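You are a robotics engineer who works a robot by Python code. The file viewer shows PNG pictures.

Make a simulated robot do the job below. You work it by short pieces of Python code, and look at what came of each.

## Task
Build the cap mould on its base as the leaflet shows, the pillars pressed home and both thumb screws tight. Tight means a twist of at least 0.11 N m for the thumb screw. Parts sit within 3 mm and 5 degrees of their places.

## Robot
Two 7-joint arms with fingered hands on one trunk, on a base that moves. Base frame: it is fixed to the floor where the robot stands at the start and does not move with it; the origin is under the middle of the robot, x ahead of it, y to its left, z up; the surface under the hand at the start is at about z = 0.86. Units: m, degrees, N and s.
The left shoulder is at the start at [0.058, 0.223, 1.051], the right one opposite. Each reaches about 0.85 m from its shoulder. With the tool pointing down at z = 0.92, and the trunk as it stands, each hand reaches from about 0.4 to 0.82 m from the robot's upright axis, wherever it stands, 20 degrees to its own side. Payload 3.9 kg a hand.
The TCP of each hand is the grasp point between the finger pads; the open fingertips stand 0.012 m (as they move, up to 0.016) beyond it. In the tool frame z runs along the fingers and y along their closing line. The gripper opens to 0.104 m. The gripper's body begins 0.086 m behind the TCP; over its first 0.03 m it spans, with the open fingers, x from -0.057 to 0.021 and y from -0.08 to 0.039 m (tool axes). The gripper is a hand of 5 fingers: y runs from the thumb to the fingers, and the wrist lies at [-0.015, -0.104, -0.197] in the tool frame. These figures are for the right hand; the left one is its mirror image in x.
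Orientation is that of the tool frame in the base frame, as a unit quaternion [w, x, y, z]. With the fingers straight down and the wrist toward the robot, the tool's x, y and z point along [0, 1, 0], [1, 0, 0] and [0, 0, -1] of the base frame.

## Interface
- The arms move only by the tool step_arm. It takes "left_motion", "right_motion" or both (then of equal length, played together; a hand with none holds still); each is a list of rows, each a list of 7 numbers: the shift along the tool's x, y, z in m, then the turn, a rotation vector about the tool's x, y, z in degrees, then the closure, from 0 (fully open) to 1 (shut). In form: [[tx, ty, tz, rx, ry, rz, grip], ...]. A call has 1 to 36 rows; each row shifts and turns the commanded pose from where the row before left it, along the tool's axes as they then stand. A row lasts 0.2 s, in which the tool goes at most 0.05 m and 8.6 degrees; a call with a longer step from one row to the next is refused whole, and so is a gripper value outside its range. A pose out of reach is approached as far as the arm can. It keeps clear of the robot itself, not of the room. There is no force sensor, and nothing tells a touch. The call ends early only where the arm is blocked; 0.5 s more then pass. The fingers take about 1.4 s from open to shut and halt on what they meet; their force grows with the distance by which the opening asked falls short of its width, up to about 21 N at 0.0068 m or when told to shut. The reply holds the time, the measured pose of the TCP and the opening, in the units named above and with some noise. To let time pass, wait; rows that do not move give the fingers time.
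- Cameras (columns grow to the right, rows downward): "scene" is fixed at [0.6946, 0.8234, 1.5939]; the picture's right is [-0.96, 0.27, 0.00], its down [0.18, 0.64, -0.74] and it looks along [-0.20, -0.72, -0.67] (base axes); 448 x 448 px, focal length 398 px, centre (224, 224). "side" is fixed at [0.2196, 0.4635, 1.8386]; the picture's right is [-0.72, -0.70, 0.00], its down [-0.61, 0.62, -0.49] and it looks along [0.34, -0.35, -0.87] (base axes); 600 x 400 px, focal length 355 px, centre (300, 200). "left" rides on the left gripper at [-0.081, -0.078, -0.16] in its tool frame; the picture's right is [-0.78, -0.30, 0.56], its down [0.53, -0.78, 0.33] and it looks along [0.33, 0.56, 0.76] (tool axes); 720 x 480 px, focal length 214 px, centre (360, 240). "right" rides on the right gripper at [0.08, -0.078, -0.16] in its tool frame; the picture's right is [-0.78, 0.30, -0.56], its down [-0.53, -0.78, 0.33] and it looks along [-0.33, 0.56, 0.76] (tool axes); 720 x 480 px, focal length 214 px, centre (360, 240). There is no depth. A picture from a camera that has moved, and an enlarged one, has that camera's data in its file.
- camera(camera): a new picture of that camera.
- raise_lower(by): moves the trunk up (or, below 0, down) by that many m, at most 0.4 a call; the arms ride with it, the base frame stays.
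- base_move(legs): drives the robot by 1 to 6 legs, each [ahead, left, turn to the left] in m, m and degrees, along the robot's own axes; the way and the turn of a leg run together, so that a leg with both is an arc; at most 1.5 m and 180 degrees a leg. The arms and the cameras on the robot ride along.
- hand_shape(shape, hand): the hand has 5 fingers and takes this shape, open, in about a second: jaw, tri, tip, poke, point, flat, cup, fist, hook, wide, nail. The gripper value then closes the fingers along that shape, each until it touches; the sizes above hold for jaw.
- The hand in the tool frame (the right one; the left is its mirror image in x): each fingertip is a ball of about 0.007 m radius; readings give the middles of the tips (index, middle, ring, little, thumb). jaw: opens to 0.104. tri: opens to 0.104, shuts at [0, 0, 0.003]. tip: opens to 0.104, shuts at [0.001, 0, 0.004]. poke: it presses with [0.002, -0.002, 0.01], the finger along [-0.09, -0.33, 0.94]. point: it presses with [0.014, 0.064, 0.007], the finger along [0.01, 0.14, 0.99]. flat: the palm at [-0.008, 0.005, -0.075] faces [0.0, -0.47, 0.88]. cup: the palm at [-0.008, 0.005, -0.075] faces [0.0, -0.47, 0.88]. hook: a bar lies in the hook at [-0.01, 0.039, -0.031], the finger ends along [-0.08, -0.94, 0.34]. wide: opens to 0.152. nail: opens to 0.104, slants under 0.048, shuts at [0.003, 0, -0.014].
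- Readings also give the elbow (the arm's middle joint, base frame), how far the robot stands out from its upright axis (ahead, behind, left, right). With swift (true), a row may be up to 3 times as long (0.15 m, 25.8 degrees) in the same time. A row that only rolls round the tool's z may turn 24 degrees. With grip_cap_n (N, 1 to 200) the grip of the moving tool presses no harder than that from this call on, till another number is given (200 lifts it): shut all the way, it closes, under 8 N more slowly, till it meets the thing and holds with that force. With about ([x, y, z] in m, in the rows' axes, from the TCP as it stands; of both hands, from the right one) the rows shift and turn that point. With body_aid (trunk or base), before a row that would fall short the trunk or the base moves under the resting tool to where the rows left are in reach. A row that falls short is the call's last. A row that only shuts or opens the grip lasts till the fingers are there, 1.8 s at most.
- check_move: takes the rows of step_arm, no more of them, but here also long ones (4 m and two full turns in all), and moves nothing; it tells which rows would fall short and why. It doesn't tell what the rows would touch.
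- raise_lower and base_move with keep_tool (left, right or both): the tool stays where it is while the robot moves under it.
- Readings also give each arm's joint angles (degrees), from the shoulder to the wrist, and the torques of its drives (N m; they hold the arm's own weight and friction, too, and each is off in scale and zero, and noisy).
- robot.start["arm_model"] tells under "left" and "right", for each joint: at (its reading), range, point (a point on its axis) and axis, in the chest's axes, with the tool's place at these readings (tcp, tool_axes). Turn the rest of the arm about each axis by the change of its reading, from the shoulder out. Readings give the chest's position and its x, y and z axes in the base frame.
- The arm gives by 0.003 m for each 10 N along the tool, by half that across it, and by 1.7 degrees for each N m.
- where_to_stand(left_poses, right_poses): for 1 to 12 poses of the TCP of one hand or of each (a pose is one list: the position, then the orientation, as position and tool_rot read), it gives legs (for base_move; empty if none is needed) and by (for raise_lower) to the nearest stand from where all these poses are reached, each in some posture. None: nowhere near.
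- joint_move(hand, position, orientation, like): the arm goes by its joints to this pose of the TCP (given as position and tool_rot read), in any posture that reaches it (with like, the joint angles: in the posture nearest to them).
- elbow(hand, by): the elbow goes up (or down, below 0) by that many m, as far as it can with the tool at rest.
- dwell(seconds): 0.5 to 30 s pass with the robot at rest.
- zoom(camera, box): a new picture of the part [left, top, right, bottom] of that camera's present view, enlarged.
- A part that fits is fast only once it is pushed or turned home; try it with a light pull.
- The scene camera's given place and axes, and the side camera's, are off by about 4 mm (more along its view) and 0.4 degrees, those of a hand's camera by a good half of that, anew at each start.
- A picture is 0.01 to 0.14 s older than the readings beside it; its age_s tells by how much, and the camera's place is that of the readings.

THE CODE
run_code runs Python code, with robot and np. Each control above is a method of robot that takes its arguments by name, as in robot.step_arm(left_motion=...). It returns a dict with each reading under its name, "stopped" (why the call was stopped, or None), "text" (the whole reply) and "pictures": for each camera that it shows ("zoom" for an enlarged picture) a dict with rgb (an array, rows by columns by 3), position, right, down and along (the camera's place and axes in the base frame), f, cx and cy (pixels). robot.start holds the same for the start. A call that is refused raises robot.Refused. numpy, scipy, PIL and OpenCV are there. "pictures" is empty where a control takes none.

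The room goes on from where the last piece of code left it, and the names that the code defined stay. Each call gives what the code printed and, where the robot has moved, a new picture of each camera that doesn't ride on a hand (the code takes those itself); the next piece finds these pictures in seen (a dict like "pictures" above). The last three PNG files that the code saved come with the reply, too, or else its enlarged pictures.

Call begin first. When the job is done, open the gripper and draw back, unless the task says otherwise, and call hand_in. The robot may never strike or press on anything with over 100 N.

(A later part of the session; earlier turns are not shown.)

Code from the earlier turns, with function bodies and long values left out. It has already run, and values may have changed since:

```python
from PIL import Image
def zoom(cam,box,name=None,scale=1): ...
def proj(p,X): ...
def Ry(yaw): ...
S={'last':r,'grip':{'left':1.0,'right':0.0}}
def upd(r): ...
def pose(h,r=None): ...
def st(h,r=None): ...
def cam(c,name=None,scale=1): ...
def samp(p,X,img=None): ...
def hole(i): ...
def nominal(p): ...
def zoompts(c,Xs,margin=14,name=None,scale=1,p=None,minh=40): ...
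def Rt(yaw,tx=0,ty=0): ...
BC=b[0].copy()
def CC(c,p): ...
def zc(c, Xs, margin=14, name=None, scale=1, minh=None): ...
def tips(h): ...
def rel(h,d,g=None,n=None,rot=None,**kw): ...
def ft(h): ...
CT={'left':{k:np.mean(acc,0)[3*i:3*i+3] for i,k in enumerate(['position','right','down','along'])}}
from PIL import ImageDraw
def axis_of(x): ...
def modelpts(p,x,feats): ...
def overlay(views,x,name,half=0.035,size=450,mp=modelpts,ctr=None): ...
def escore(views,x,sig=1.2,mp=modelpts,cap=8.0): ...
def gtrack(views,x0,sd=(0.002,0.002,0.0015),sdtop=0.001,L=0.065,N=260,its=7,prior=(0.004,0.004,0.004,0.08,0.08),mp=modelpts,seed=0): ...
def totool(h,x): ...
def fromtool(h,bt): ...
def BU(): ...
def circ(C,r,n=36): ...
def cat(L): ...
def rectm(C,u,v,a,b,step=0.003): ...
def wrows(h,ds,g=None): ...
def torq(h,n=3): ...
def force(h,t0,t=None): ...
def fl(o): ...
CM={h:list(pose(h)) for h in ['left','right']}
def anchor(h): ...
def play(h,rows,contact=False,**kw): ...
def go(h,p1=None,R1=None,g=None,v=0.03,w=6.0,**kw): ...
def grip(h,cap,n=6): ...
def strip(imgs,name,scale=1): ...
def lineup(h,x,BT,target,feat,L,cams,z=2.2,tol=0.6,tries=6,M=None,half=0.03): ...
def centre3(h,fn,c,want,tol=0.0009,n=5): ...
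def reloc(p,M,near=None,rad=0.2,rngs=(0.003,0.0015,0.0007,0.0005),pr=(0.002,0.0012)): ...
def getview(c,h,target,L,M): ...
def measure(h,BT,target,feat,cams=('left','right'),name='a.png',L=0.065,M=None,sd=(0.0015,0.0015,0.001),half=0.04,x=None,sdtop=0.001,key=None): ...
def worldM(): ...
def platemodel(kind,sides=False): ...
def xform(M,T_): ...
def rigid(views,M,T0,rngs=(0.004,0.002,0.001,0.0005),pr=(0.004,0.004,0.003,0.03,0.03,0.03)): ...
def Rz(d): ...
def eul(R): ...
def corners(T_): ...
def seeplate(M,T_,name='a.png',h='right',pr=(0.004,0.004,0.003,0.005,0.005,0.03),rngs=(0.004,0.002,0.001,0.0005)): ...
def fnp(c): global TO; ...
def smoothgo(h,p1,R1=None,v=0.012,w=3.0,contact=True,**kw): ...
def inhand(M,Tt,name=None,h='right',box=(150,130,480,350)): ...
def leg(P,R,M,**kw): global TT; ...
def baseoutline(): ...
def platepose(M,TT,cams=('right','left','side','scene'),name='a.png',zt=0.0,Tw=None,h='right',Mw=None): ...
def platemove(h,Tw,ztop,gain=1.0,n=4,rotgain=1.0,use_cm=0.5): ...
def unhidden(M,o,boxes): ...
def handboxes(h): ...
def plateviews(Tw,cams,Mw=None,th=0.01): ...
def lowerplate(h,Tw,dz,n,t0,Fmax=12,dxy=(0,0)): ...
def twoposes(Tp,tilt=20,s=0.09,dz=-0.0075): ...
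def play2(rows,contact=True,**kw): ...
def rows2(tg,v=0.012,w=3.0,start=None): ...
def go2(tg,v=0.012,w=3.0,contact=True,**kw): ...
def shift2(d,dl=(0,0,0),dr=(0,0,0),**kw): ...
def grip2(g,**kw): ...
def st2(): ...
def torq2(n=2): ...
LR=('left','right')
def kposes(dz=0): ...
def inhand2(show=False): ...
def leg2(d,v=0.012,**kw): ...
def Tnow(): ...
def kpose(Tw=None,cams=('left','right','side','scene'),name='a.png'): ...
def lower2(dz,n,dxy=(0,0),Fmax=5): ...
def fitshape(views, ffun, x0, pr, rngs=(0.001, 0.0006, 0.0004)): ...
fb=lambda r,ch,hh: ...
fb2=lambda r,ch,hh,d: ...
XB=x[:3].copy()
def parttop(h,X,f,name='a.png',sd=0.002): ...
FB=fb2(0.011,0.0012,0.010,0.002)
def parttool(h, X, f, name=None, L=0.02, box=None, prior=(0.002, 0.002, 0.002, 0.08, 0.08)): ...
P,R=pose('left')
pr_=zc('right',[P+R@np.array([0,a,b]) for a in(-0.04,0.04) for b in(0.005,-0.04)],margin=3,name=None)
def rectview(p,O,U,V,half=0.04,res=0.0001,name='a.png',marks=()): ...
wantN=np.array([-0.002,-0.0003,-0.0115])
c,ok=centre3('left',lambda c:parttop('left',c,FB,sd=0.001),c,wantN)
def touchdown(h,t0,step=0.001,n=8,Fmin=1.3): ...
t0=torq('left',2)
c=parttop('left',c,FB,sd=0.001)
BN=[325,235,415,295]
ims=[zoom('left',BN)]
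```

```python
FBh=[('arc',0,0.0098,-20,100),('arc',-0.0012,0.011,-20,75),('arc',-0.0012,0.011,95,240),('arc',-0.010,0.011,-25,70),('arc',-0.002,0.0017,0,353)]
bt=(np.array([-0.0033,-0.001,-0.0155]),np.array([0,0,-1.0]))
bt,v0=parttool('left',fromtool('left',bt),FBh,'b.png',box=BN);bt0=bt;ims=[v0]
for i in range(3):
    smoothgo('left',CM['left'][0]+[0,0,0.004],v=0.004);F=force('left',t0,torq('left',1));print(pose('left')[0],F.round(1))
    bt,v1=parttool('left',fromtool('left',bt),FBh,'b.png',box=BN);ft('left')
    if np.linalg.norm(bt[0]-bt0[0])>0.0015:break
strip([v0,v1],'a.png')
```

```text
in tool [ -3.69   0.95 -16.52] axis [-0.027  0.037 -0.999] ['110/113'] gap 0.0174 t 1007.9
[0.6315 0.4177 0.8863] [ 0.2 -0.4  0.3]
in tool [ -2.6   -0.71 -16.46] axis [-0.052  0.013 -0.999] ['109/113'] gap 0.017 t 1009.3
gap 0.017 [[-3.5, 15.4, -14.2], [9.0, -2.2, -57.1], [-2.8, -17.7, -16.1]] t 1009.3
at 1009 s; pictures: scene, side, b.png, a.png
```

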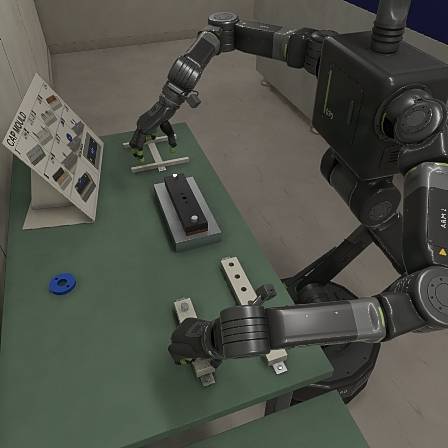

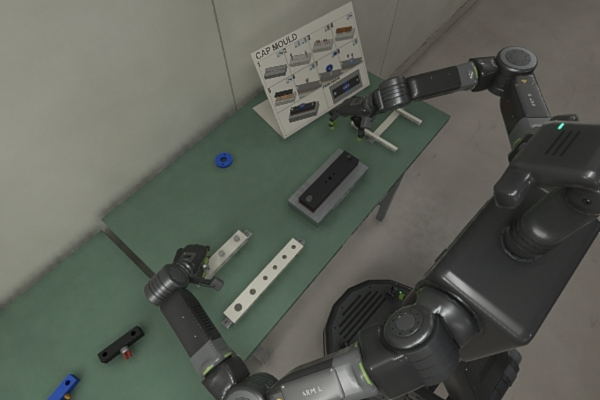

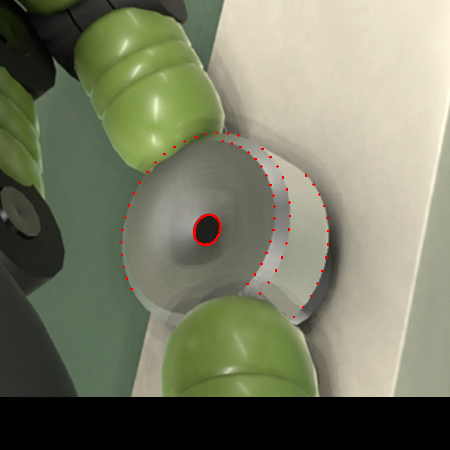

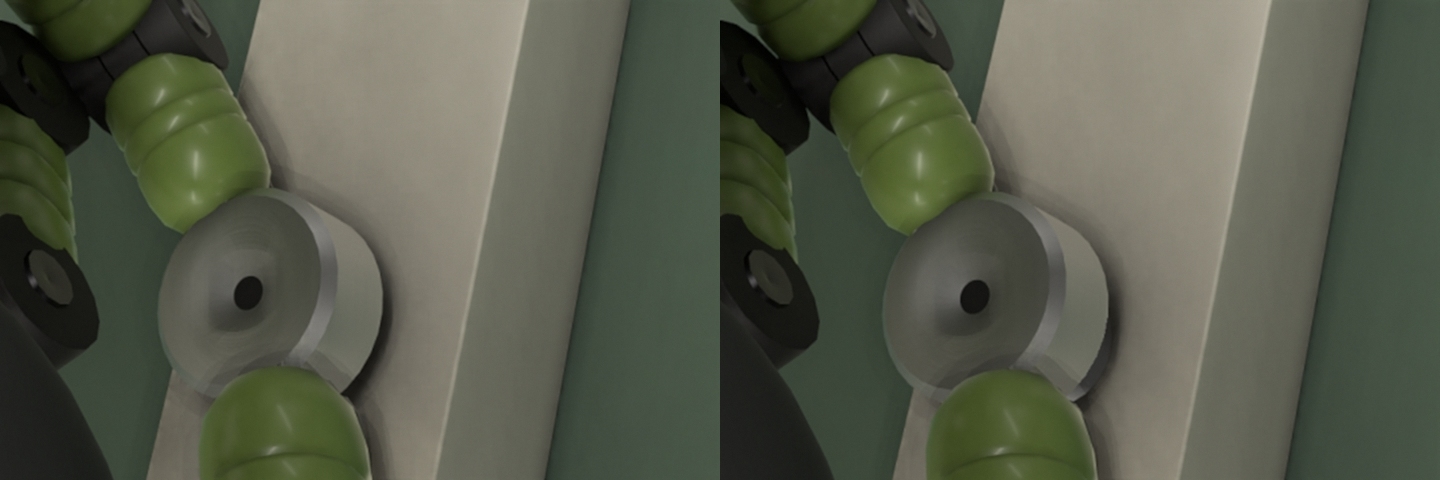

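```python
def ownview(h,box):
    v=dict(zoom(h,box));p,R=pose(h);c=CT[h]
    v.update(position=p+R@np.array(c['position']),right=R@np.array(c['right']),down=R@np.array(c['down']),along=R@np.array(c['along']));return v
def parttool(h,bt,f,name=None,L=0.02,box=None,prior=(0.002,0.002,0.001,0.08,0.08),sdtop=0.001):
    v=ownview(h,box or BN)
    x,q=gtrack([(v,f)],fromtool(h,bt),sd=(0.001,0.001,0.0007),sdtop=sdtop,L=L,N=120,its=5,prior=prior)
    if name:overlay([(v,f)],x,name,0.025,450)
    bt=totool(h,x);print('in tool',(bt[0]*1e3).round(2),'axis',bt[1].round(3),q,'px',proj(v,x[:3]).round(1),'gap',S['last'][h+'_finger_gap'],'t',S['last']['clock']);return bt,v
bt,v0=parttool('left',bt,FBh,'b.png');bt0=bt
for i in range(4):
    smoothgo('left',CM['left'][0]+[0,0,0.004],v=0.004);F=force('left',t0,torq('left',1));print(pose('left')[0],F.round(1))
    bt,v1=parttool('left',bt,FBh,'b.png');ft('left')
    if np.linalg.norm(bt[0]-bt0[0])>0.002:break
strip([v0,v1],'a.png')
```

```text
in tool [ -3.92   0.32 -16.78] axis [-0.04   0.005 -0.999] ['110/113'] px [244.2 292.5] gap 0.017 t 1009.3
[0.6318 0.4192 0.8915] [-0.   0.1  0.2]
in tool [ -3.66   0.6  -16.3 ] axis [-0.015  0.005 -1.   ] ['106/113'] px [244.1 292.3] gap 0.017 t 1010.7
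gap 0.017 [[-3.5, 15.4, -14.2], [9.0, -2.2, -57.1], [-2.8, -17.7, -16.1]] t 1010.7
[0.6322 0.42   0.894 ] [ 0.  -0.   0.3]
in tool [ -3.55   0.76 -15.98] axis [-0.032  0.018 -0.999] ['107/113'] px [244.7 292.2] gap 0.0168 t 1012.3
gap 0.0168 [[-3.5, 15.4, -14.2], [9.0, -2.2, -57.1], [-2.8, -17.7, -16.1]] t 1012.3
[0.6322 0.4199 0.8982] [0.1 0.1 0.2]
in tool [ -3.42   0.85 -15.82] axis [-0.015  0.004 -1.   ] ['104/113'] px [244.3 292.4] gap 0.0168 t 1013.8
gap 0.0168 [[-3.5, 15.4, -14.2], [9.0, -2.2, -57.1], [-2.8, -17.7, -16.1]] t 1013.8
[0.631  0.4177 0.9021] [0.  0.1 0.2]
in tool [ -3.48   0.8  -15.93] axis [-0.015  0.005 -1.   ] ['103/113'] px [244.3 292.3] gap 0.0168 t 1015.3
gap 0.0168 [[-3.5, 15.4, -14.2], [9.0, -2.2, -57.1], [-2.8, -17.7, -16.1]] t 1015.3
at 1015 s; pictures: scene, side, b.png, a.png
```

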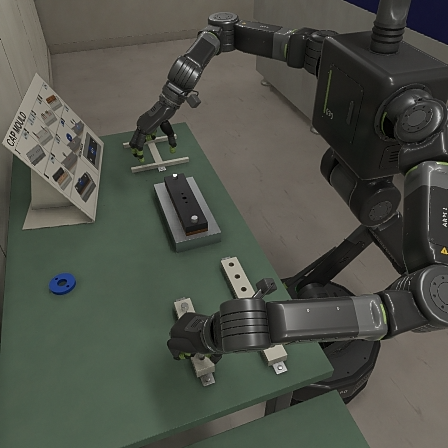

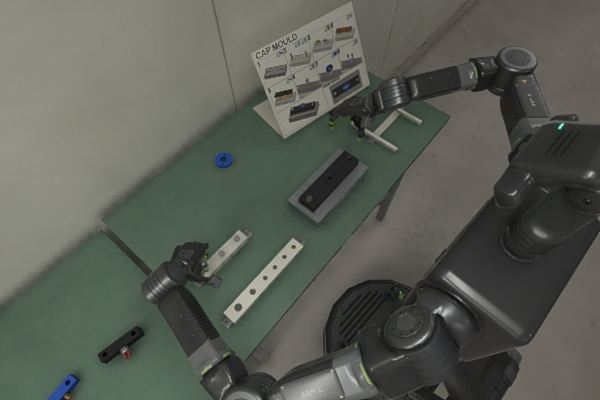

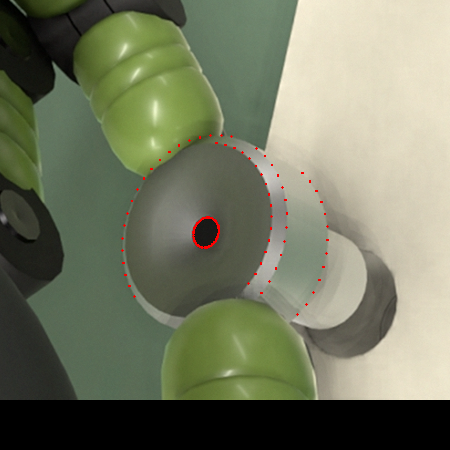

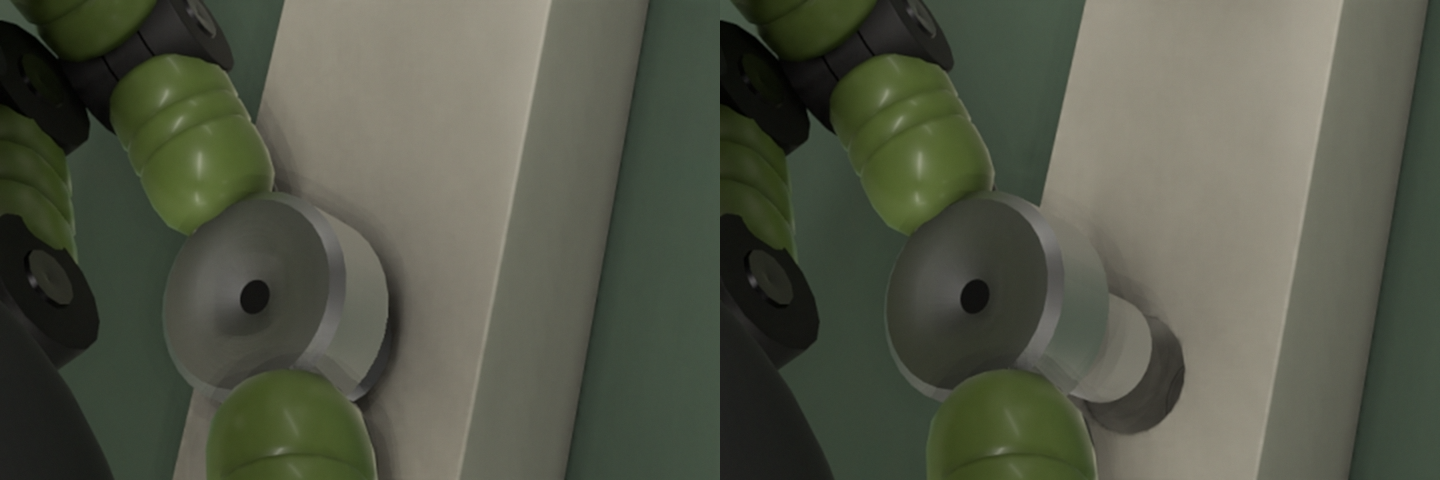

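```python
go('right',[0.66,-0.22,0.99],35,g=0.7,v=0.025);go('right',[0.67,-0.22,0.925],35,v=0.015)
anchor('left');KC=BC+[0,0,0.030]
smoothgo('left',CM['left'][0]+[0,0,0.058],v=0.012,contact=False);bt,v1=parttool('left',bt,FBh,None)
R1=Ry(-20);P1=KC-R1@bt[0];P1[2]=0.96
smoothgo('left',(CM['left'][0]+P1)/2,Ry(-35),v=0.02,contact=False);bt,v1=parttool('left',bt,FBh,None)
smoothgo('left',P1,R1,v=0.02,contact=False);bt,v1=parttool('left',bt,FBh,'c.png');st2()
x=fromtool('left',bt);print(x[:3]-KC)
vr=zc('right',[KC+[a,b,c] for a in(-0.03,0.03) for b in(-0.02,0.02) for c in(0,0.055)],margin=3,name='a.png',scale=1.5)
vl=zc('left',[KC+[a,b,c] for a in(-0.03,0.03) for b in(-0.03,0.03) for c in(0,0.055)],margin=3,name='b.png',scale=1.5)
```

```text
in tool [ -3.15   1.34 -15.99] axis [-0.018  0.027 -0.999] ['105/113'] px [239.9 289.2] gap 0.0174 t 1020.0
in tool [ -2.88   1.19 -15.9 ] axis [-0.023  0.029 -0.999] ['105/113'] px [238.7 291.9] gap 0.0176 t 1024.1
in tool [ -2.9    1.16 -15.92] axis [-0.023  0.029 -0.999] ['104/113'] px [238.9 292. ] gap 0.0176 t 1028.0
left [ 0.5688 -0.0226  0.9598] lag [-0.2  0.5 -0.1] [ 0.  -0.2 -0.1] gap 0.0176 q [54, 8, -60, 104, 25, -95, 48]
right [ 0.6688 -0.2195  0.9226] lag [-1.   0.3 -2.2] [ 0.1 -0.1 -0.1] gap 0.0306 q [83, 55, -95, 88, 86, -41, -1]
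chest [0.0939, 0.0371, 1.2151] t 1028.0
[-0.0005  0.001   0.0499]
at 1028 s; pictures: scene, side, c.png, a.png, b.png
```

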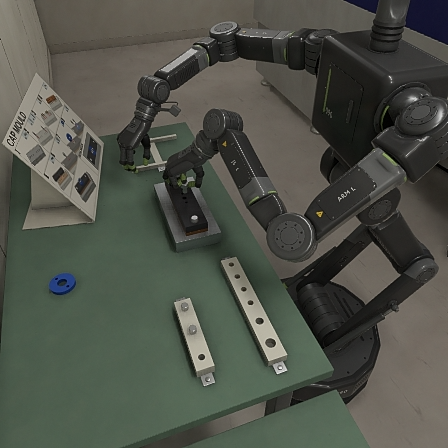

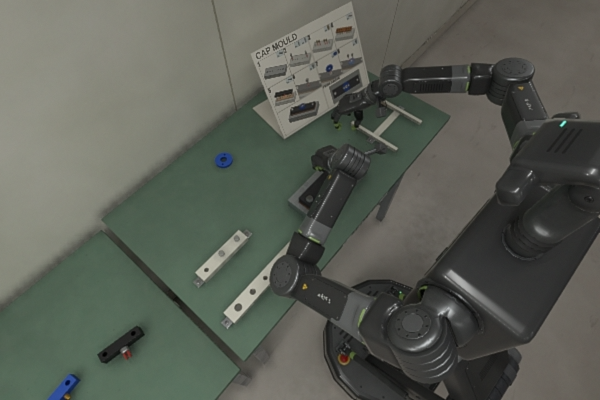

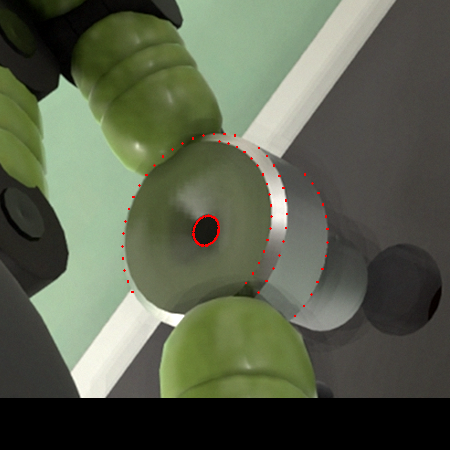

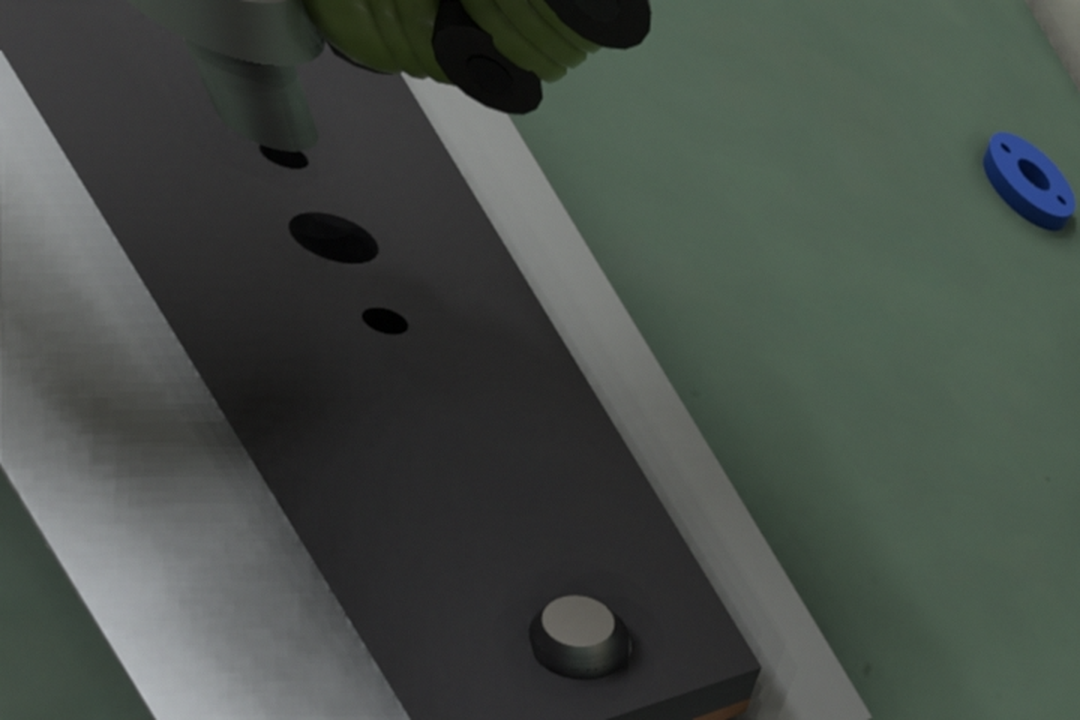

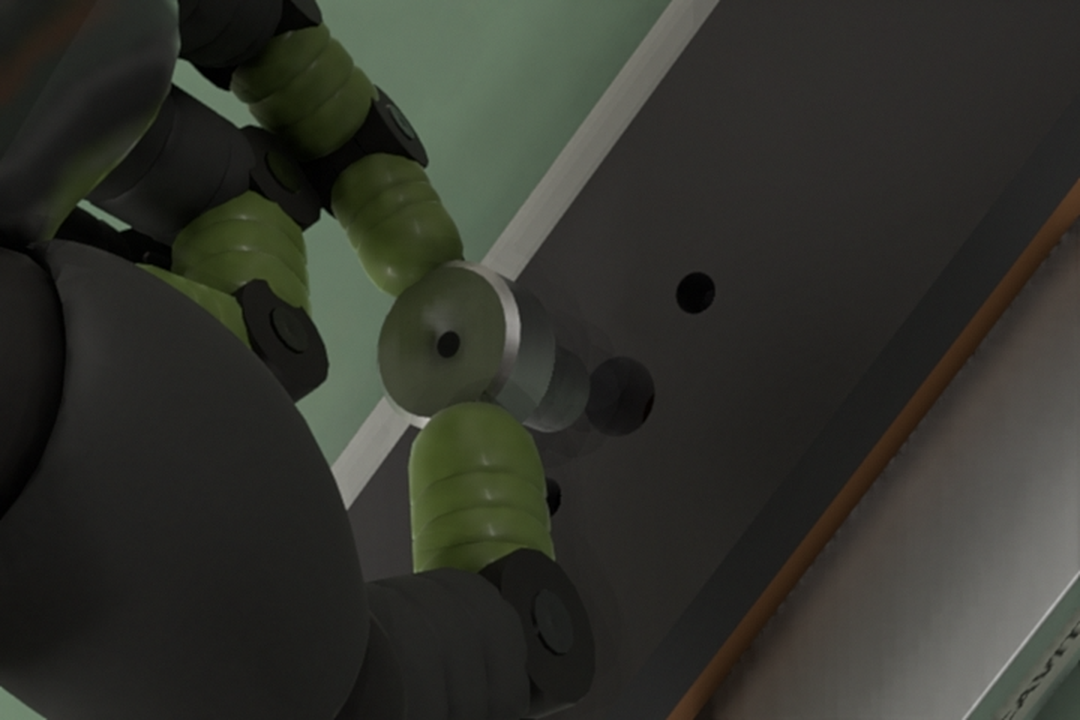

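```python
def campred(h,P,R):
    c=CT[h];return dict(position=P+R@np.array(c['position']),right=R@np.array(c['right']),down=R@np.array(c['down']),along=R@np.array(c['along']),f=214.,cx=360.,cy=240.)
for yw,tx,P in[(35,0,[0.67,-0.22,0.925]),(55,0,[0.67,-0.19,0.925]),(55,15,[0.67,-0.15,0.92]),(45,20,[0.67,-0.14,0.91])]:
    cp=campred('right',np.array(P),Rt(yw,tx,0));print(yw,tx,cp['position'].round(3),proj(cp,np.array([KC,KC+[0,0,0.04]])).round(0).tolist())
```

```text
35 0 [ 0.557 -0.2    1.085] [[108.0, 79.0], [80.0, 5.0]]
55 0 [ 0.557 -0.21   1.085] [[219.0, 95.0], [222.0, 45.0]]
55 15 [ 0.557 -0.21   1.07 ] [[219.0, 159.0], [221.0, 115.0]]
45 20 [ 0.556 -0.195  1.061] [[193.0, 183.0], [186.0, 134.0]]
at 1028 s; pictures: none, as the robot has not moved
```

```python
go('right',[0.67,-0.18,0.93],45,v=0.015);go('right',[0.675,-0.15,0.915],Rt(45,20,0),v=0.012);st('right')
smoothgo('left',CM['left'][0]+[0,0,-0.016],v=0.008,contact=False)
u_,v_=BU();SH=[KC+0.02*u_,KC-0.02*u_]
def kmodel(centre=True,screws=(0,1)):
    L=rectm(KC,u_,v_,0.115,0.029)+[circ(hole(0)+[0,0,0.0405],0.0075),circ(hole(5)+[0,0,0.0405],0.0055)]
    if centre:L.append(circ(KC,0.0061))
    return cat(L+[circ(SH[i],0.0032,24) for i in screws])
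def getview2(c,target,L,M,hold='left'):
    if c in LR:
        p=CC(c,cam(c))
        w=CC(c,zoompts(c,[target+np.array(d) for d in[[0.05,0.12,0],[-0.05,0.12,0],[0.05,-0.12,0],[-0.05,-0.12,0]]],0,None,1,p,60))
        Mv=unhidden(M,w['position'],[handboxes(h)[0] for h in LR]+S.get('boxes',[]))
        w=reloc(w,Mv,target,rngs=(0.004,0.002,0.001,0.0006),pr=(0.003,0.002))
        v=zoompts(c,[target+[0,0,L+0.005]]+[target+np.array([a,b,0]) for a in(-0.025,0.025) for b in(-0.025,0.025)],4,None,1,p,40)
        v=dict(v);v.update(nominal(w));v=reloc(v,Mv,target,rngs=(0.0006,0.0004),pr=(0.0005,0.0005));v['shift']=v['shift']+w['shift'];v['q']=w['q']+' '+v['q'];v['wide']=w
        return v
    v=zc(c,[target+[0,0,L+0.01],target+[0.03,0.03,0],target-[0.03,0.03,0]],margin=10)
    return reloc(v,M,target,rngs=(0.001,0.0005),pr=(0.0002,0.0003))
MKW=kmodel()
vv=[getview2(c,KC,0.035,MKW) for c in LR];print([(v['shift'],v['q']) for v in vv])
x=fromtool('left',bt);print(x[:3]-KC)
def bushf(c,LB=0.028):
    f=[('arc',-0.0012,0.011,-20,60),('arc',-0.010,0.011,-25,60),('arc',-LB+0.0008,0.006,-70,70)]
    if c=='left':return f+[('arc',0,0.0098,-20,100),('arc',-0.0012,0.011,95,240),('arc',-0.002,0.0017,0,353)]
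    return f+[('sil',-LB+0.001,-0.018,0.006),('arc',-0.002,0.0017,0,353)]
overlay([(v,bushf(c)) for v,c in zip(vv,LR)],x,'a.png',0.03,700,mp=lambda p,x,f:cat([modelpts(p,x,f),MKW]),ctr=KC+[0,0,0.015])
```

```text
right p [ 0.6755 -0.1505  0.9144] yaw 43.0 z [ 0.005  0.345 -0.938] gap 0.0306 q [67.4, 50.1, -79.2, 79.1, 116.0, -37.3, -33.8] t 1030.8
[(array([-0.0023,  0.0004,  0.0008]), '146/171 52/70'), (array([-0.0003,  0.0008, -0.0004]), '200/264 100/139')]
[-0.      0.0004  0.0323]
at 1032 s; pictures: scene, side, a.png
```

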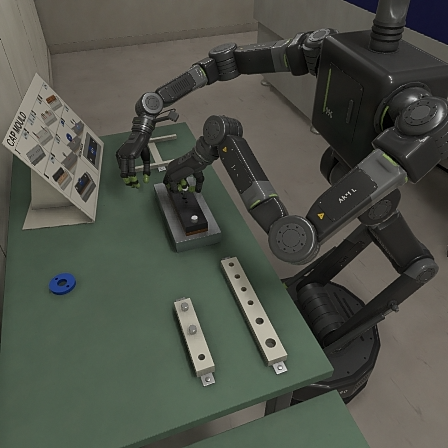

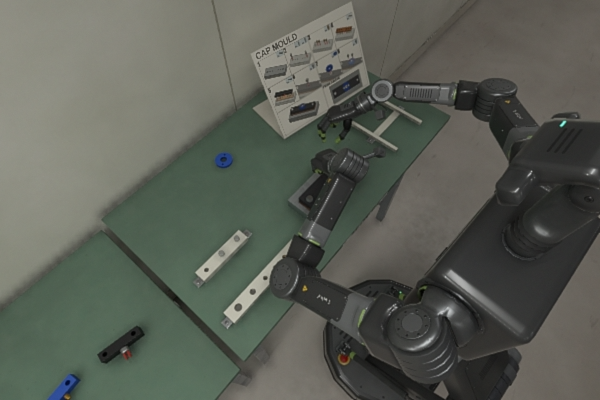

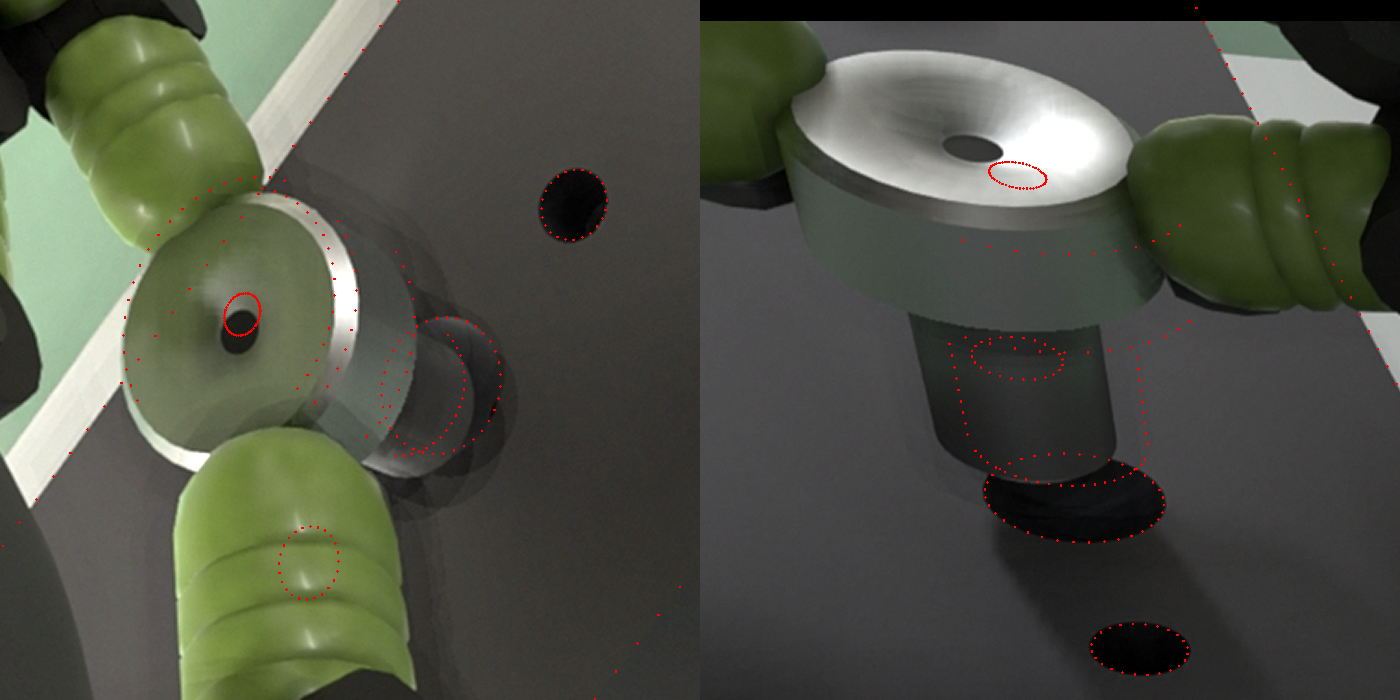

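```python
x0=x.copy();x0[:3]+=[-0.0025,0.0005,0.001]
for LB in(0.027,0.028,0.029,0.030):
    views=[(v,bushf(c,LB)) for v,c in zip(vv,LR)]
    x1,q=gtrack(views,x0,sd=(0.001,0.001,0.001),sdtop=0.001,L=-0.028,N=150);print(LB,((x1[:3]-KC)*1e3).round(2),np.degrees(x1[3:]).round(1),q,round(escore(views,x1),1),'foot',((x1[:3]-LB*axis_of(x1)-KC)*1e3).round(2))
views=[(v,bushf(c,0.029)) for v,c in zip(vv,LR)]
x1,q=gtrack(views,x0,sd=(0.001,0.001,0.001),sdtop=0.001,L=-0.028,N=150)
overlay(views,x1,'a.png',0.025,700,ctr=KC+[0,0,0.018])
```

```text
0.027 [-2.22  0.93 33.95] [ 0.5 -2.1] ['107/130', '83/109'] 162.3 foot [-2.46  1.93  6.97]
0.028 [-2.22  0.93 33.94] [ 0.5 -2.3] ['108/130', '84/111'] 165.6 foot [-2.47  2.05  5.97]
0.029 [-2.22  0.96 33.9 ] [ 0.6 -1.3] ['126/130', '94/113'] 177.0 foot [-2.5   1.63  4.91]
0.03 [-2.24  0.9  33.99] [ 0.4 -2.4] ['123/130', '110/115'] 192.1 foot [-2.43  2.14  4.02]
at 1032 s; pictures: a.png
```

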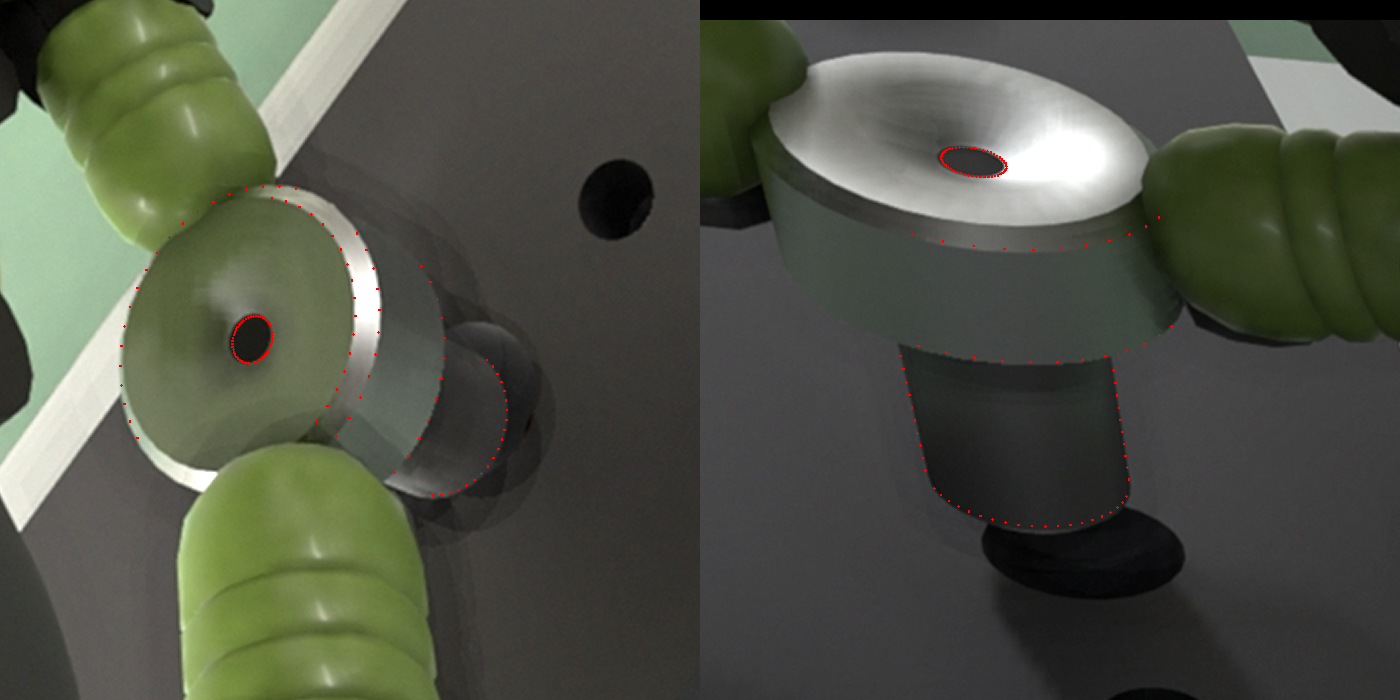

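```python
getview_old=getview
def getview(c,h,target,L,M): return getview2(c,target,L,M,h)
def bushF(c,inside=False):
    f=[('arc',0.0288,0.011,-20,60),('arc',0.020,0.011,-25,60),('arc',0.028,0.0017,0,353)]
    if not inside:f+=[('arc',0.0008,0.006,-70,70)]
    if c=='left':return f+[('arc',0.03,0.0098,-20,100),('arc',0.0288,0.011,95,240)]
    return f+[('arc',0.03,0.0098,-60,60),('arc',0.03,0.0098,130,230)]+([('sil',0.001,0.012,0.006)] if not inside else [])
xf=np.array([*(KC+np.array([-2.43,2.14,4.02])*1e-3),np.radians(0.4),np.radians(-2.4)])
BT=totool('left',xf)
x,BT,ok=lineup('left',xf,BT,KC,bushF,0.03,LR,z=2.0,tol=0.45,M=MKW,half=0.025);print(ok)
overlay(S['views'],x,'a.png',0.025,700,ctr=KC+[0,0,0.016])
```

```text
off [-0.92  0.4   3.11] tilt [ 0.2 -0.5] ['117/130', '126/146'] [[-2.4, -0.0, 0.4], [-0.3, 0.8, -0.4]] ['137/169 55/68', '196/267 101/142'] in tool [-2.6 -2.6 13.9]
    [ 1.2 -0.9  2.4]    [-0.6  0.1  1. ]    [-0.   0.6  3. ]    [-0.5 -0.4  2.1]
off [1.07 0.1  2.28] tilt [-0.1 -0.3] ['120/130', '134/146'] [[-2.8, 0.0, 1.5], [-0.3, 0.7, -0.4]] ['134/166 50/65', '197/265 101/141'] in tool [-1.5 -1.3 13.8]
    [0.4 0.6 3.2]    [ 0.9 -0.2  0.6]    [0.3 1.5 2.8]    [-0.7  0.8  1.7]
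off [-1.59 -0.22  1.94] tilt [ 0.1 -0.4] ['118/130', '129/146'] [[-2.6, 0.7, -0.4], [-0.4, 0.8, -0.3]] ['131/168 52/66', '187/264 96/140'] in tool [-2.8 -1.7 13.5]
    [1.4 0.5 2.4]    [-0.4 -1.7  0.8]    [1.3 1.6 2.4]    [-0.7 -0.5  2.4]
off [-0.78  0.55  2.32] tilt [ 0.1 -0.5] ['117/130', '125/146'] [[-2.0, -0.1, 2.0], [-0.3, 0.8, -0.4]] ['141/169 52/68', '207/265 105/141'] in tool [-1.8 -2.2 13.6]
    [0.5 0.7 0.8]    [-0.6  0.1  2.5]    [-0.2 -0.2  0.7]
off [-0.2  -0.71  1.71] tilt [ 0.1 -0.3] ['114/130', '123/146'] [[-3.5, 0.2, 0.6], [-0.3, 0.9, -0.4]] ['132/163 47/61', '197/261 91/139'] in tool [-2.4 -2.  12.6]
    [0.6 0.5 2.6]    [-0.4 -0.8  1.9]    [ 0.1 -0.5  1.7]    [-0.2 -0.4  3. ]
off [0.37 1.03 1.74] tilt [-0.  -0.5] ['116/130', '129/146'] [[-1.1, 0.5, 0.9], [-0.3, 0.8, -0.4]] ['134/166 56/65', '195/264 98/140'] in tool [-0.8 -2.  13.9]
    [ 2.   1.2 -0.3]    [0.3 0.9 3.6]    [-1.4  0.5  1.2]    [ 1.1 -1.3  1.2]
False
at 1058 s; pictures: scene, side, a.png
```

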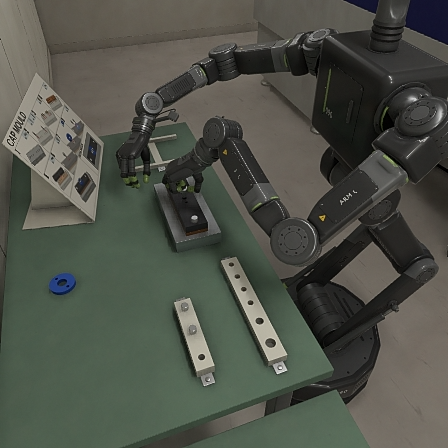

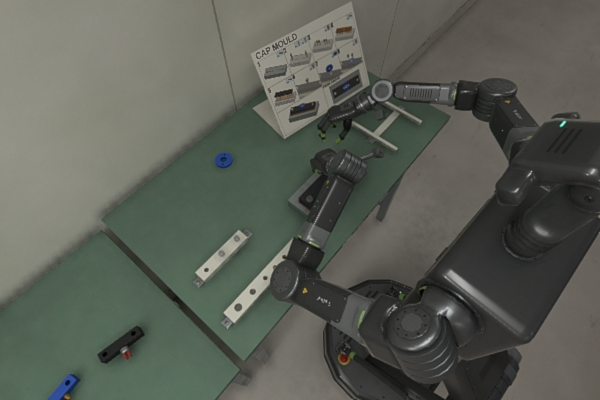

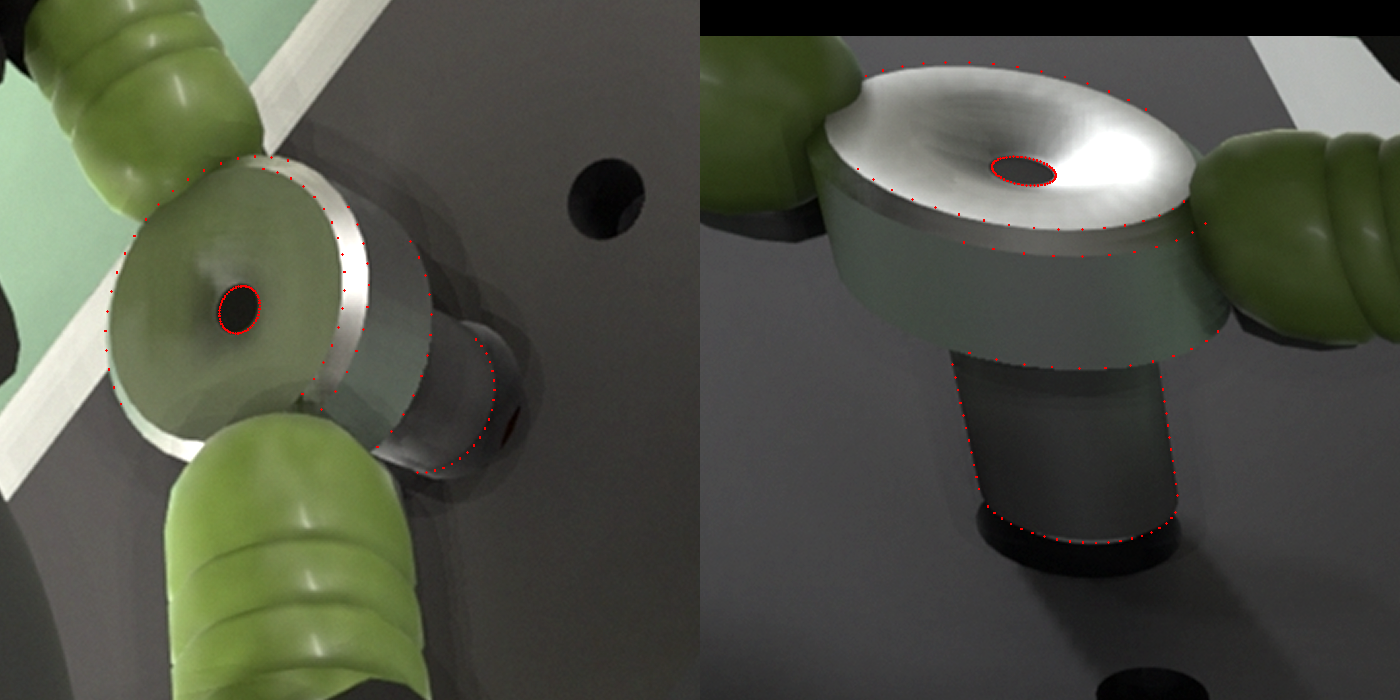

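```python
def lineup2(h,BT,target,feat,L,M,z=1.5,tol=0.45,tries=8,gain=0.6,cams=LR,zr=(0.4,2.6),half=0.025):
    x=None
    for i in range(tries):
        x,BT=measure(h,BT,target,feat,cams=cams,sd=(0.0012,0.0012,0.001),sdtop=0.0012,L=L,half=half,M=M,name=None,x=x)
        e=(x[:3]-target)*1e3
        if np.linalg.norm(e[:2])<tol and zr[0]<e[2]<zr[1]:return x,BT,True
        if i==tries-1:break
        d=-gain*(e-[0,0,z])*1e-3
        play(h,wrows(h,[d]),contact=True);x=x.copy();x[:3]+=d
        print('   cmd',(d*1e3).round(2),'lag',((pose(h)[0]-CM[h][0])*1e3).round(1))
    return x,BT,False
x,BT,ok=lineup2('left',BT,KC,bushF,0.03,MKW);print(ok)
overlay(S['views'],x,'a.png',0.025,700,ctr=KC+[0,0,0.016])
```

```text
off [ 0.04 -1.26  3.42] tilt [-0.  -0.3] ['120/130', '132/146'] [[-1.8, 0.4, 0.7], [-0.3, 0.8, -0.4]] ['130/159 46/57', '196/261 99/139'] in tool [-1.2 -2.9 11.7]
   cmd [-0.03  0.76 -1.15] lag [ 0.1 -0.5  1.9]
off [ 0.41 -1.01  2.02] tilt [-0.1 -0.3] ['122/130', '127/146'] [[-1.8, 0.0, 1.0], [-0.3, 0.8, -0.4]] ['130/164 45/62', '199/265 93/141'] in tool [-1.5 -2.  14.5]
   cmd [-0.24  0.6  -0.31] lag [-0.4 -0.4  1.3]
off [-0.18 -0.51  1.75] tilt [ 0.  -0.4] ['116/130', '128/146'] [[-2.3, 0.1, 1.3], [-0.3, 0.9, -0.4]] ['133/163 50/62', '201/263 93/140'] in tool [-1.6 -1.7 13.9]
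   cmd [ 0.11  0.31 -0.15] lag [-0.6 -0.6  1.3]
off [-0.29 -0.33  1.63] tilt [-0.1 -0.4] ['115/130', '129/146'] [[-2.5, 0.2, 1.2], [-0.3, 0.9, -0.5]] ['138/163 49/62', '199/263 94/140'] in tool [-1.5 -1.8 13.9]
True
at 1059 s; pictures: scene, side, a.png
```

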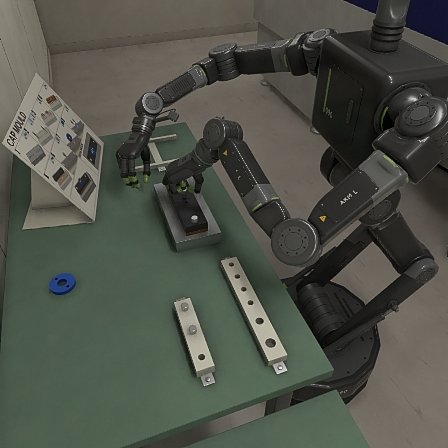

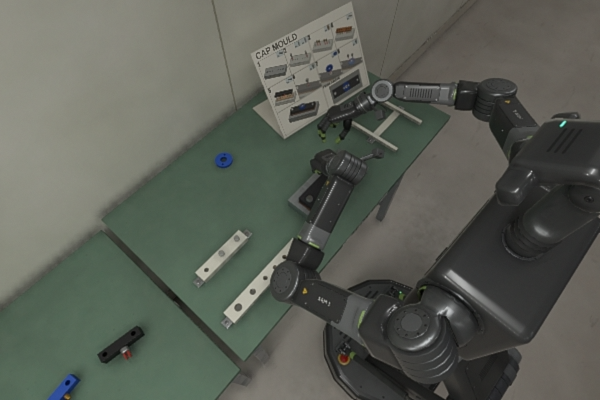

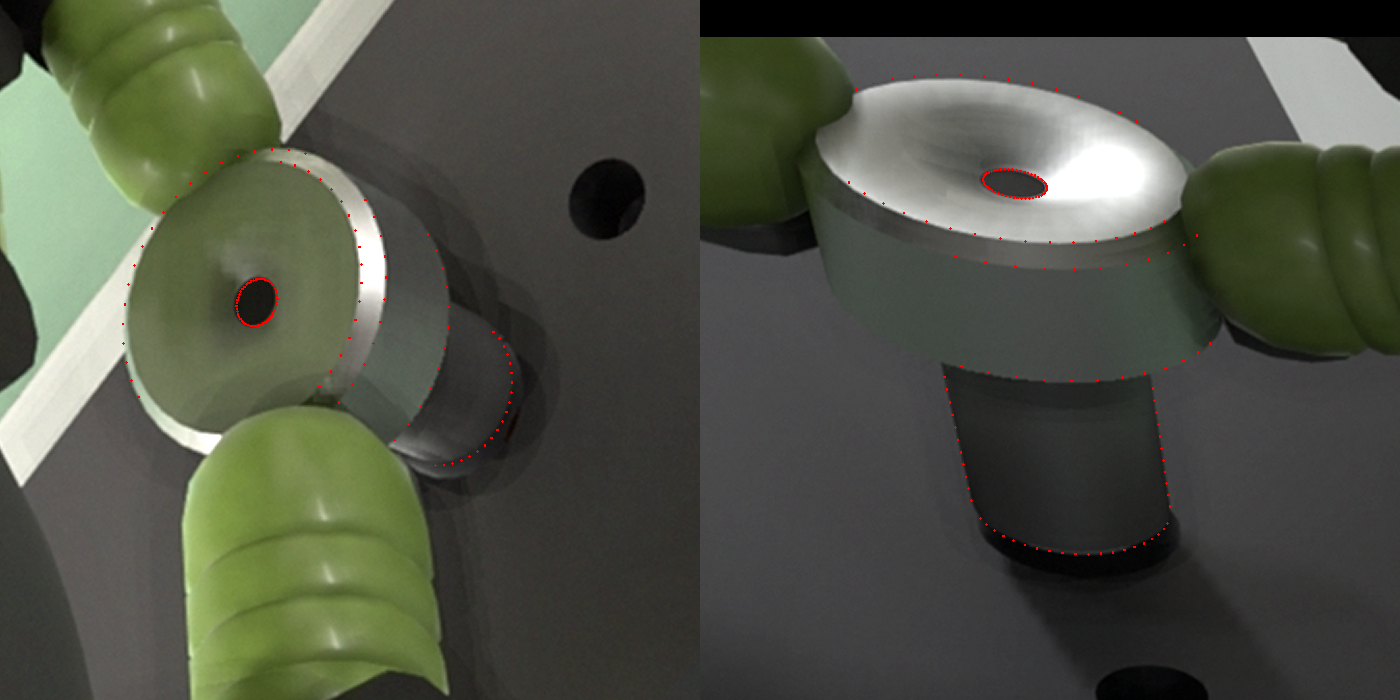

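```python
def feed2(h,x,target,feat,L,M,steps,t0,Fmax=2.0,gain=0.5,cams=LR,usetop=False):
    for dz in steps:
        e=(x[:3]+(0.5*L*np.array([x[3],x[4],0]) if x[2]<target[2]-0.002 else 0)-target);d=np.array([-gain*e[0],-gain*e[1],-dz]);n=max(1,int(np.ceil(dz/0.0012)))
        play(h,wrows(h,[d/n]*n),contact=True);F=force(h,t0,torq(h,1));x=x.copy();x[:3]+=d*[1,1,0.8]
        ins=x[2]<target[2]-0.0005
        x,BT=measure(h,None,target,lambda c:feat(c,ins),cams=cams,sd=(0.0008,0.0008,0.001),sdtop=0.0008,L=L,half=0.025,M=M,name=None,x=x)
        print('    F',F.round(1),'gap',S['last'][h+'_finger_gap'])
        if F[2]<-Fmax:break
    overlay(S['views'],x,'a.png',0.025,700,ctr=target+[0,0,0.012])
    return x,BT
t0=torq('left',2)
x,BT=feed2('left',x,KC,bushF,0.03,MKW,[0.001,0.001,0.001,0.002,0.002],t0)
```

```text
off [0.31 0.12 0.05] tilt [ 0.  -0.4] ['115/130', '129/146'] [[-3.5, -0.5, 0.6], [-0.3, 0.9, -0.4]] ['133/164 52/62', '189/259 90/138'] in tool [-1.9 -2.7 13. ]
    F [-0.   0.2 -0. ] gap 0.0176
off [ 0.03 -0.56 -0.4 ] tilt [ 0.8 -0.2] ['107/110', '92/104'] [[-1.4, 0.7, 0.7], [-0.3, 0.7, -0.4]] ['134/165 48/63', '176/259 85/139'] in tool [-2.5 -2.2 13.4]
    F [-0.3 -0.1  0.3] gap 0.0176
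off [-0.26  0.03 -1.69] tilt [ 0.5 -0.4] ['105/110', '96/104'] [[-1.6, 0.8, 0.7], [-0.4, 0.7, -0.3]] ['135/170 55/68', '185/259 90/138'] in tool [-3.2 -2.9 13.9]
    F [ 0.   0.1 -0. ] gap 0.0176
off [ 0.05  0.28 -3.06] tilt [ 0.5 -0.2] ['108/110', '98/104'] [[-2.7, -0.2, 0.3], [-0.3, 0.8, -0.4]] ['129/155 49/54', '174/255 87/136'] in tool [-0.7 -2.  14.4]
    F [-0.1  0.1  0.2] gap 0.0176
off [ 0.21  0.4  -5.58] tilt [ 0.3 -1.9] ['105/110', '102/104'] [[-2.2, -0.1, -0.2], [-0.3, 0.7, -0.4]] ['129/158 50/57', '174/250 84/134'] in tool [-1.7 -1.8 13.5]
    F [ 0.4 -0.3 -0.1] gap 0.0176
at 1065 s; pictures: scene, side, a.png
```

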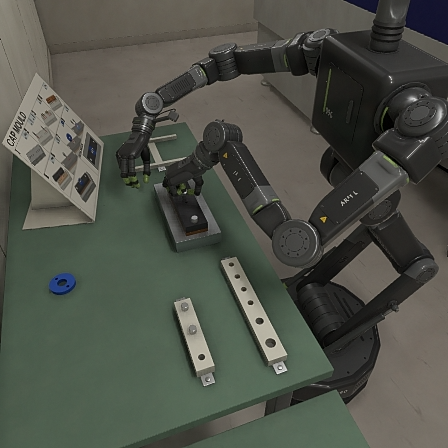

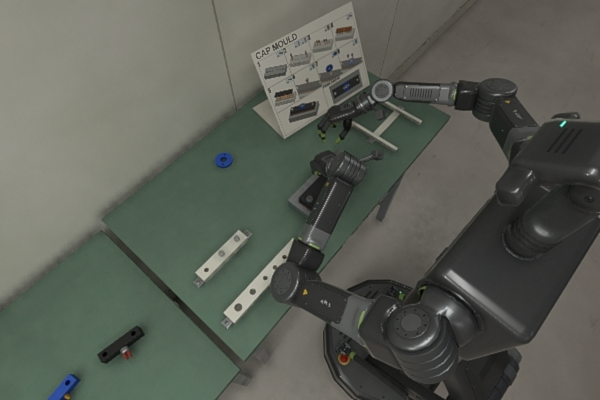

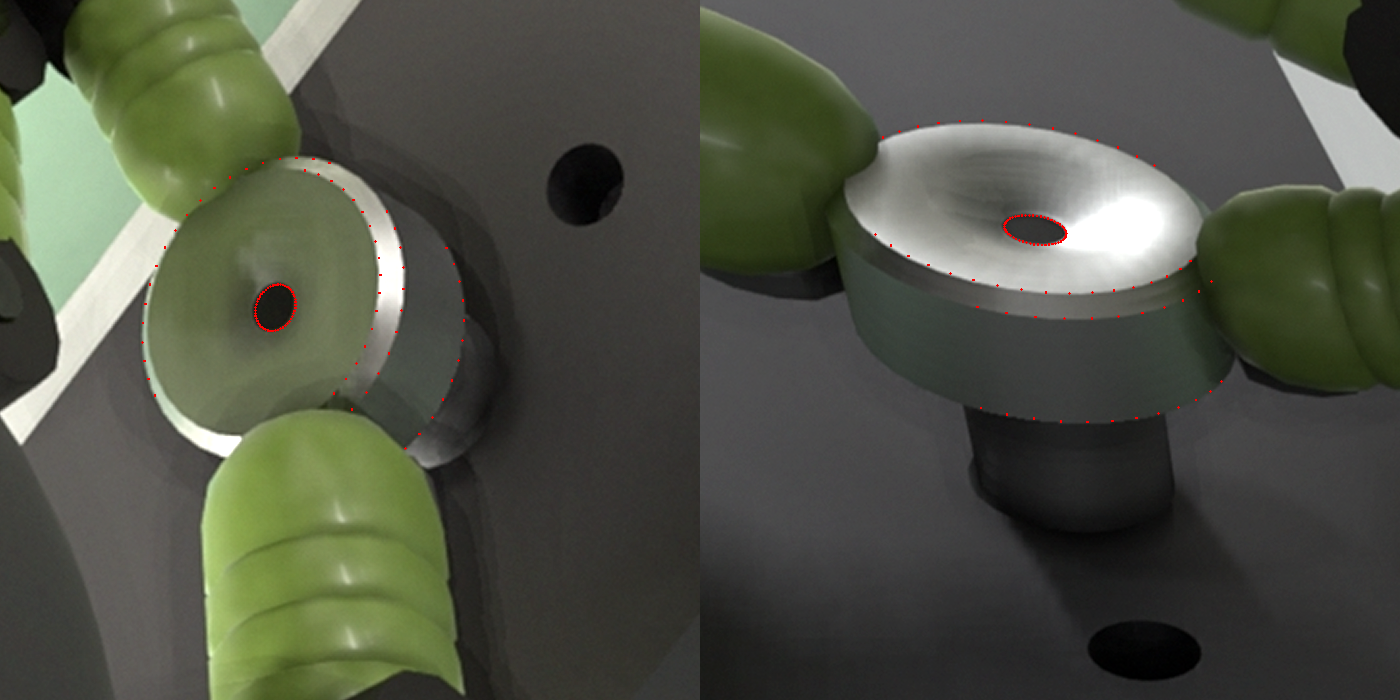

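```python
x,BT=feed2('left',x,KC,bushF,0.03,MKW,[0.003,0.003,0.003,0.003,0.002,0.0015,0.0015],t0,Fmax=2.0)
```

```text
off [-0.    0.36 -8.07] tilt [ 0.  -0.5] ['107/110', '103/104'] [[-2.7, 0.4, 0.6], [-0.3, 0.8, -0.4]] ['128/150 45/49', '179/245 93/131'] in tool [-2.2 -2.8 12.9]
    F [-0.1  0.1  0.2] gap 0.0176
off [  0.19   0.46 -12.22] tilt [ 0.3 -1.2] ['105/110', '102/104'] [[-1.7, 0.2, 0.5], [-0.3, 0.7, -0.3]] ['134/148 44/47', '167/239 86/129'] in tool [-1.2 -2.1 13.3]
    F [ 0.  -0.   0.3] gap 0.0176
off [ -0.13   0.32 -14.83] tilt [-0.2 -1.1] ['106/110', '103/104'] [[-2.8, -0.6, 0.0], [-0.4, 0.9, -0.5]] ['129/148 45/47', '159/237 71/127'] in tool [-1.9 -2.6 14.3]
    F [-0.4  0.1  0.3] gap 0.0176
off [  0.26   0.48 -17.35] tilt [-0.4 -1.7] ['104/110', '103/104'] [[-2.2, -1.2, 0.8], [-0.4, 0.8, -0.3]] ['130/148 45/47', '150/231 68/123'] in tool [-1.4 -1.4 13.5]
    F [-0.2  0.   0.1] gap 0.0176
off [ -0.13   0.4  -19.7 ] tilt [-0.2 -1.2] ['107/110', '103/104'] [[-2.0, -1.3, 0.3], [-0.4, 0.8, -0.3]] ['128/146 42/45', '144/205 61/97'] in tool [-1.5 -2.7 12.1]
    F [-0.8 -0.5 -0. ] gap 0.0176
off [ -0.4    0.38 -19.77] tilt [ 0.2 -1. ] ['106/110', '103/104'] [[-2.6, 1.0, 0.0], [-0.3, 0.8, -0.3]] ['127/146 42/44', '139/202 54/94'] in tool [-0.6 -3.  12.3]
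    F [-0.6 -1.4 -2.8] gap 0.0178
at 1073 s; pictures: scene, side, a.png
```

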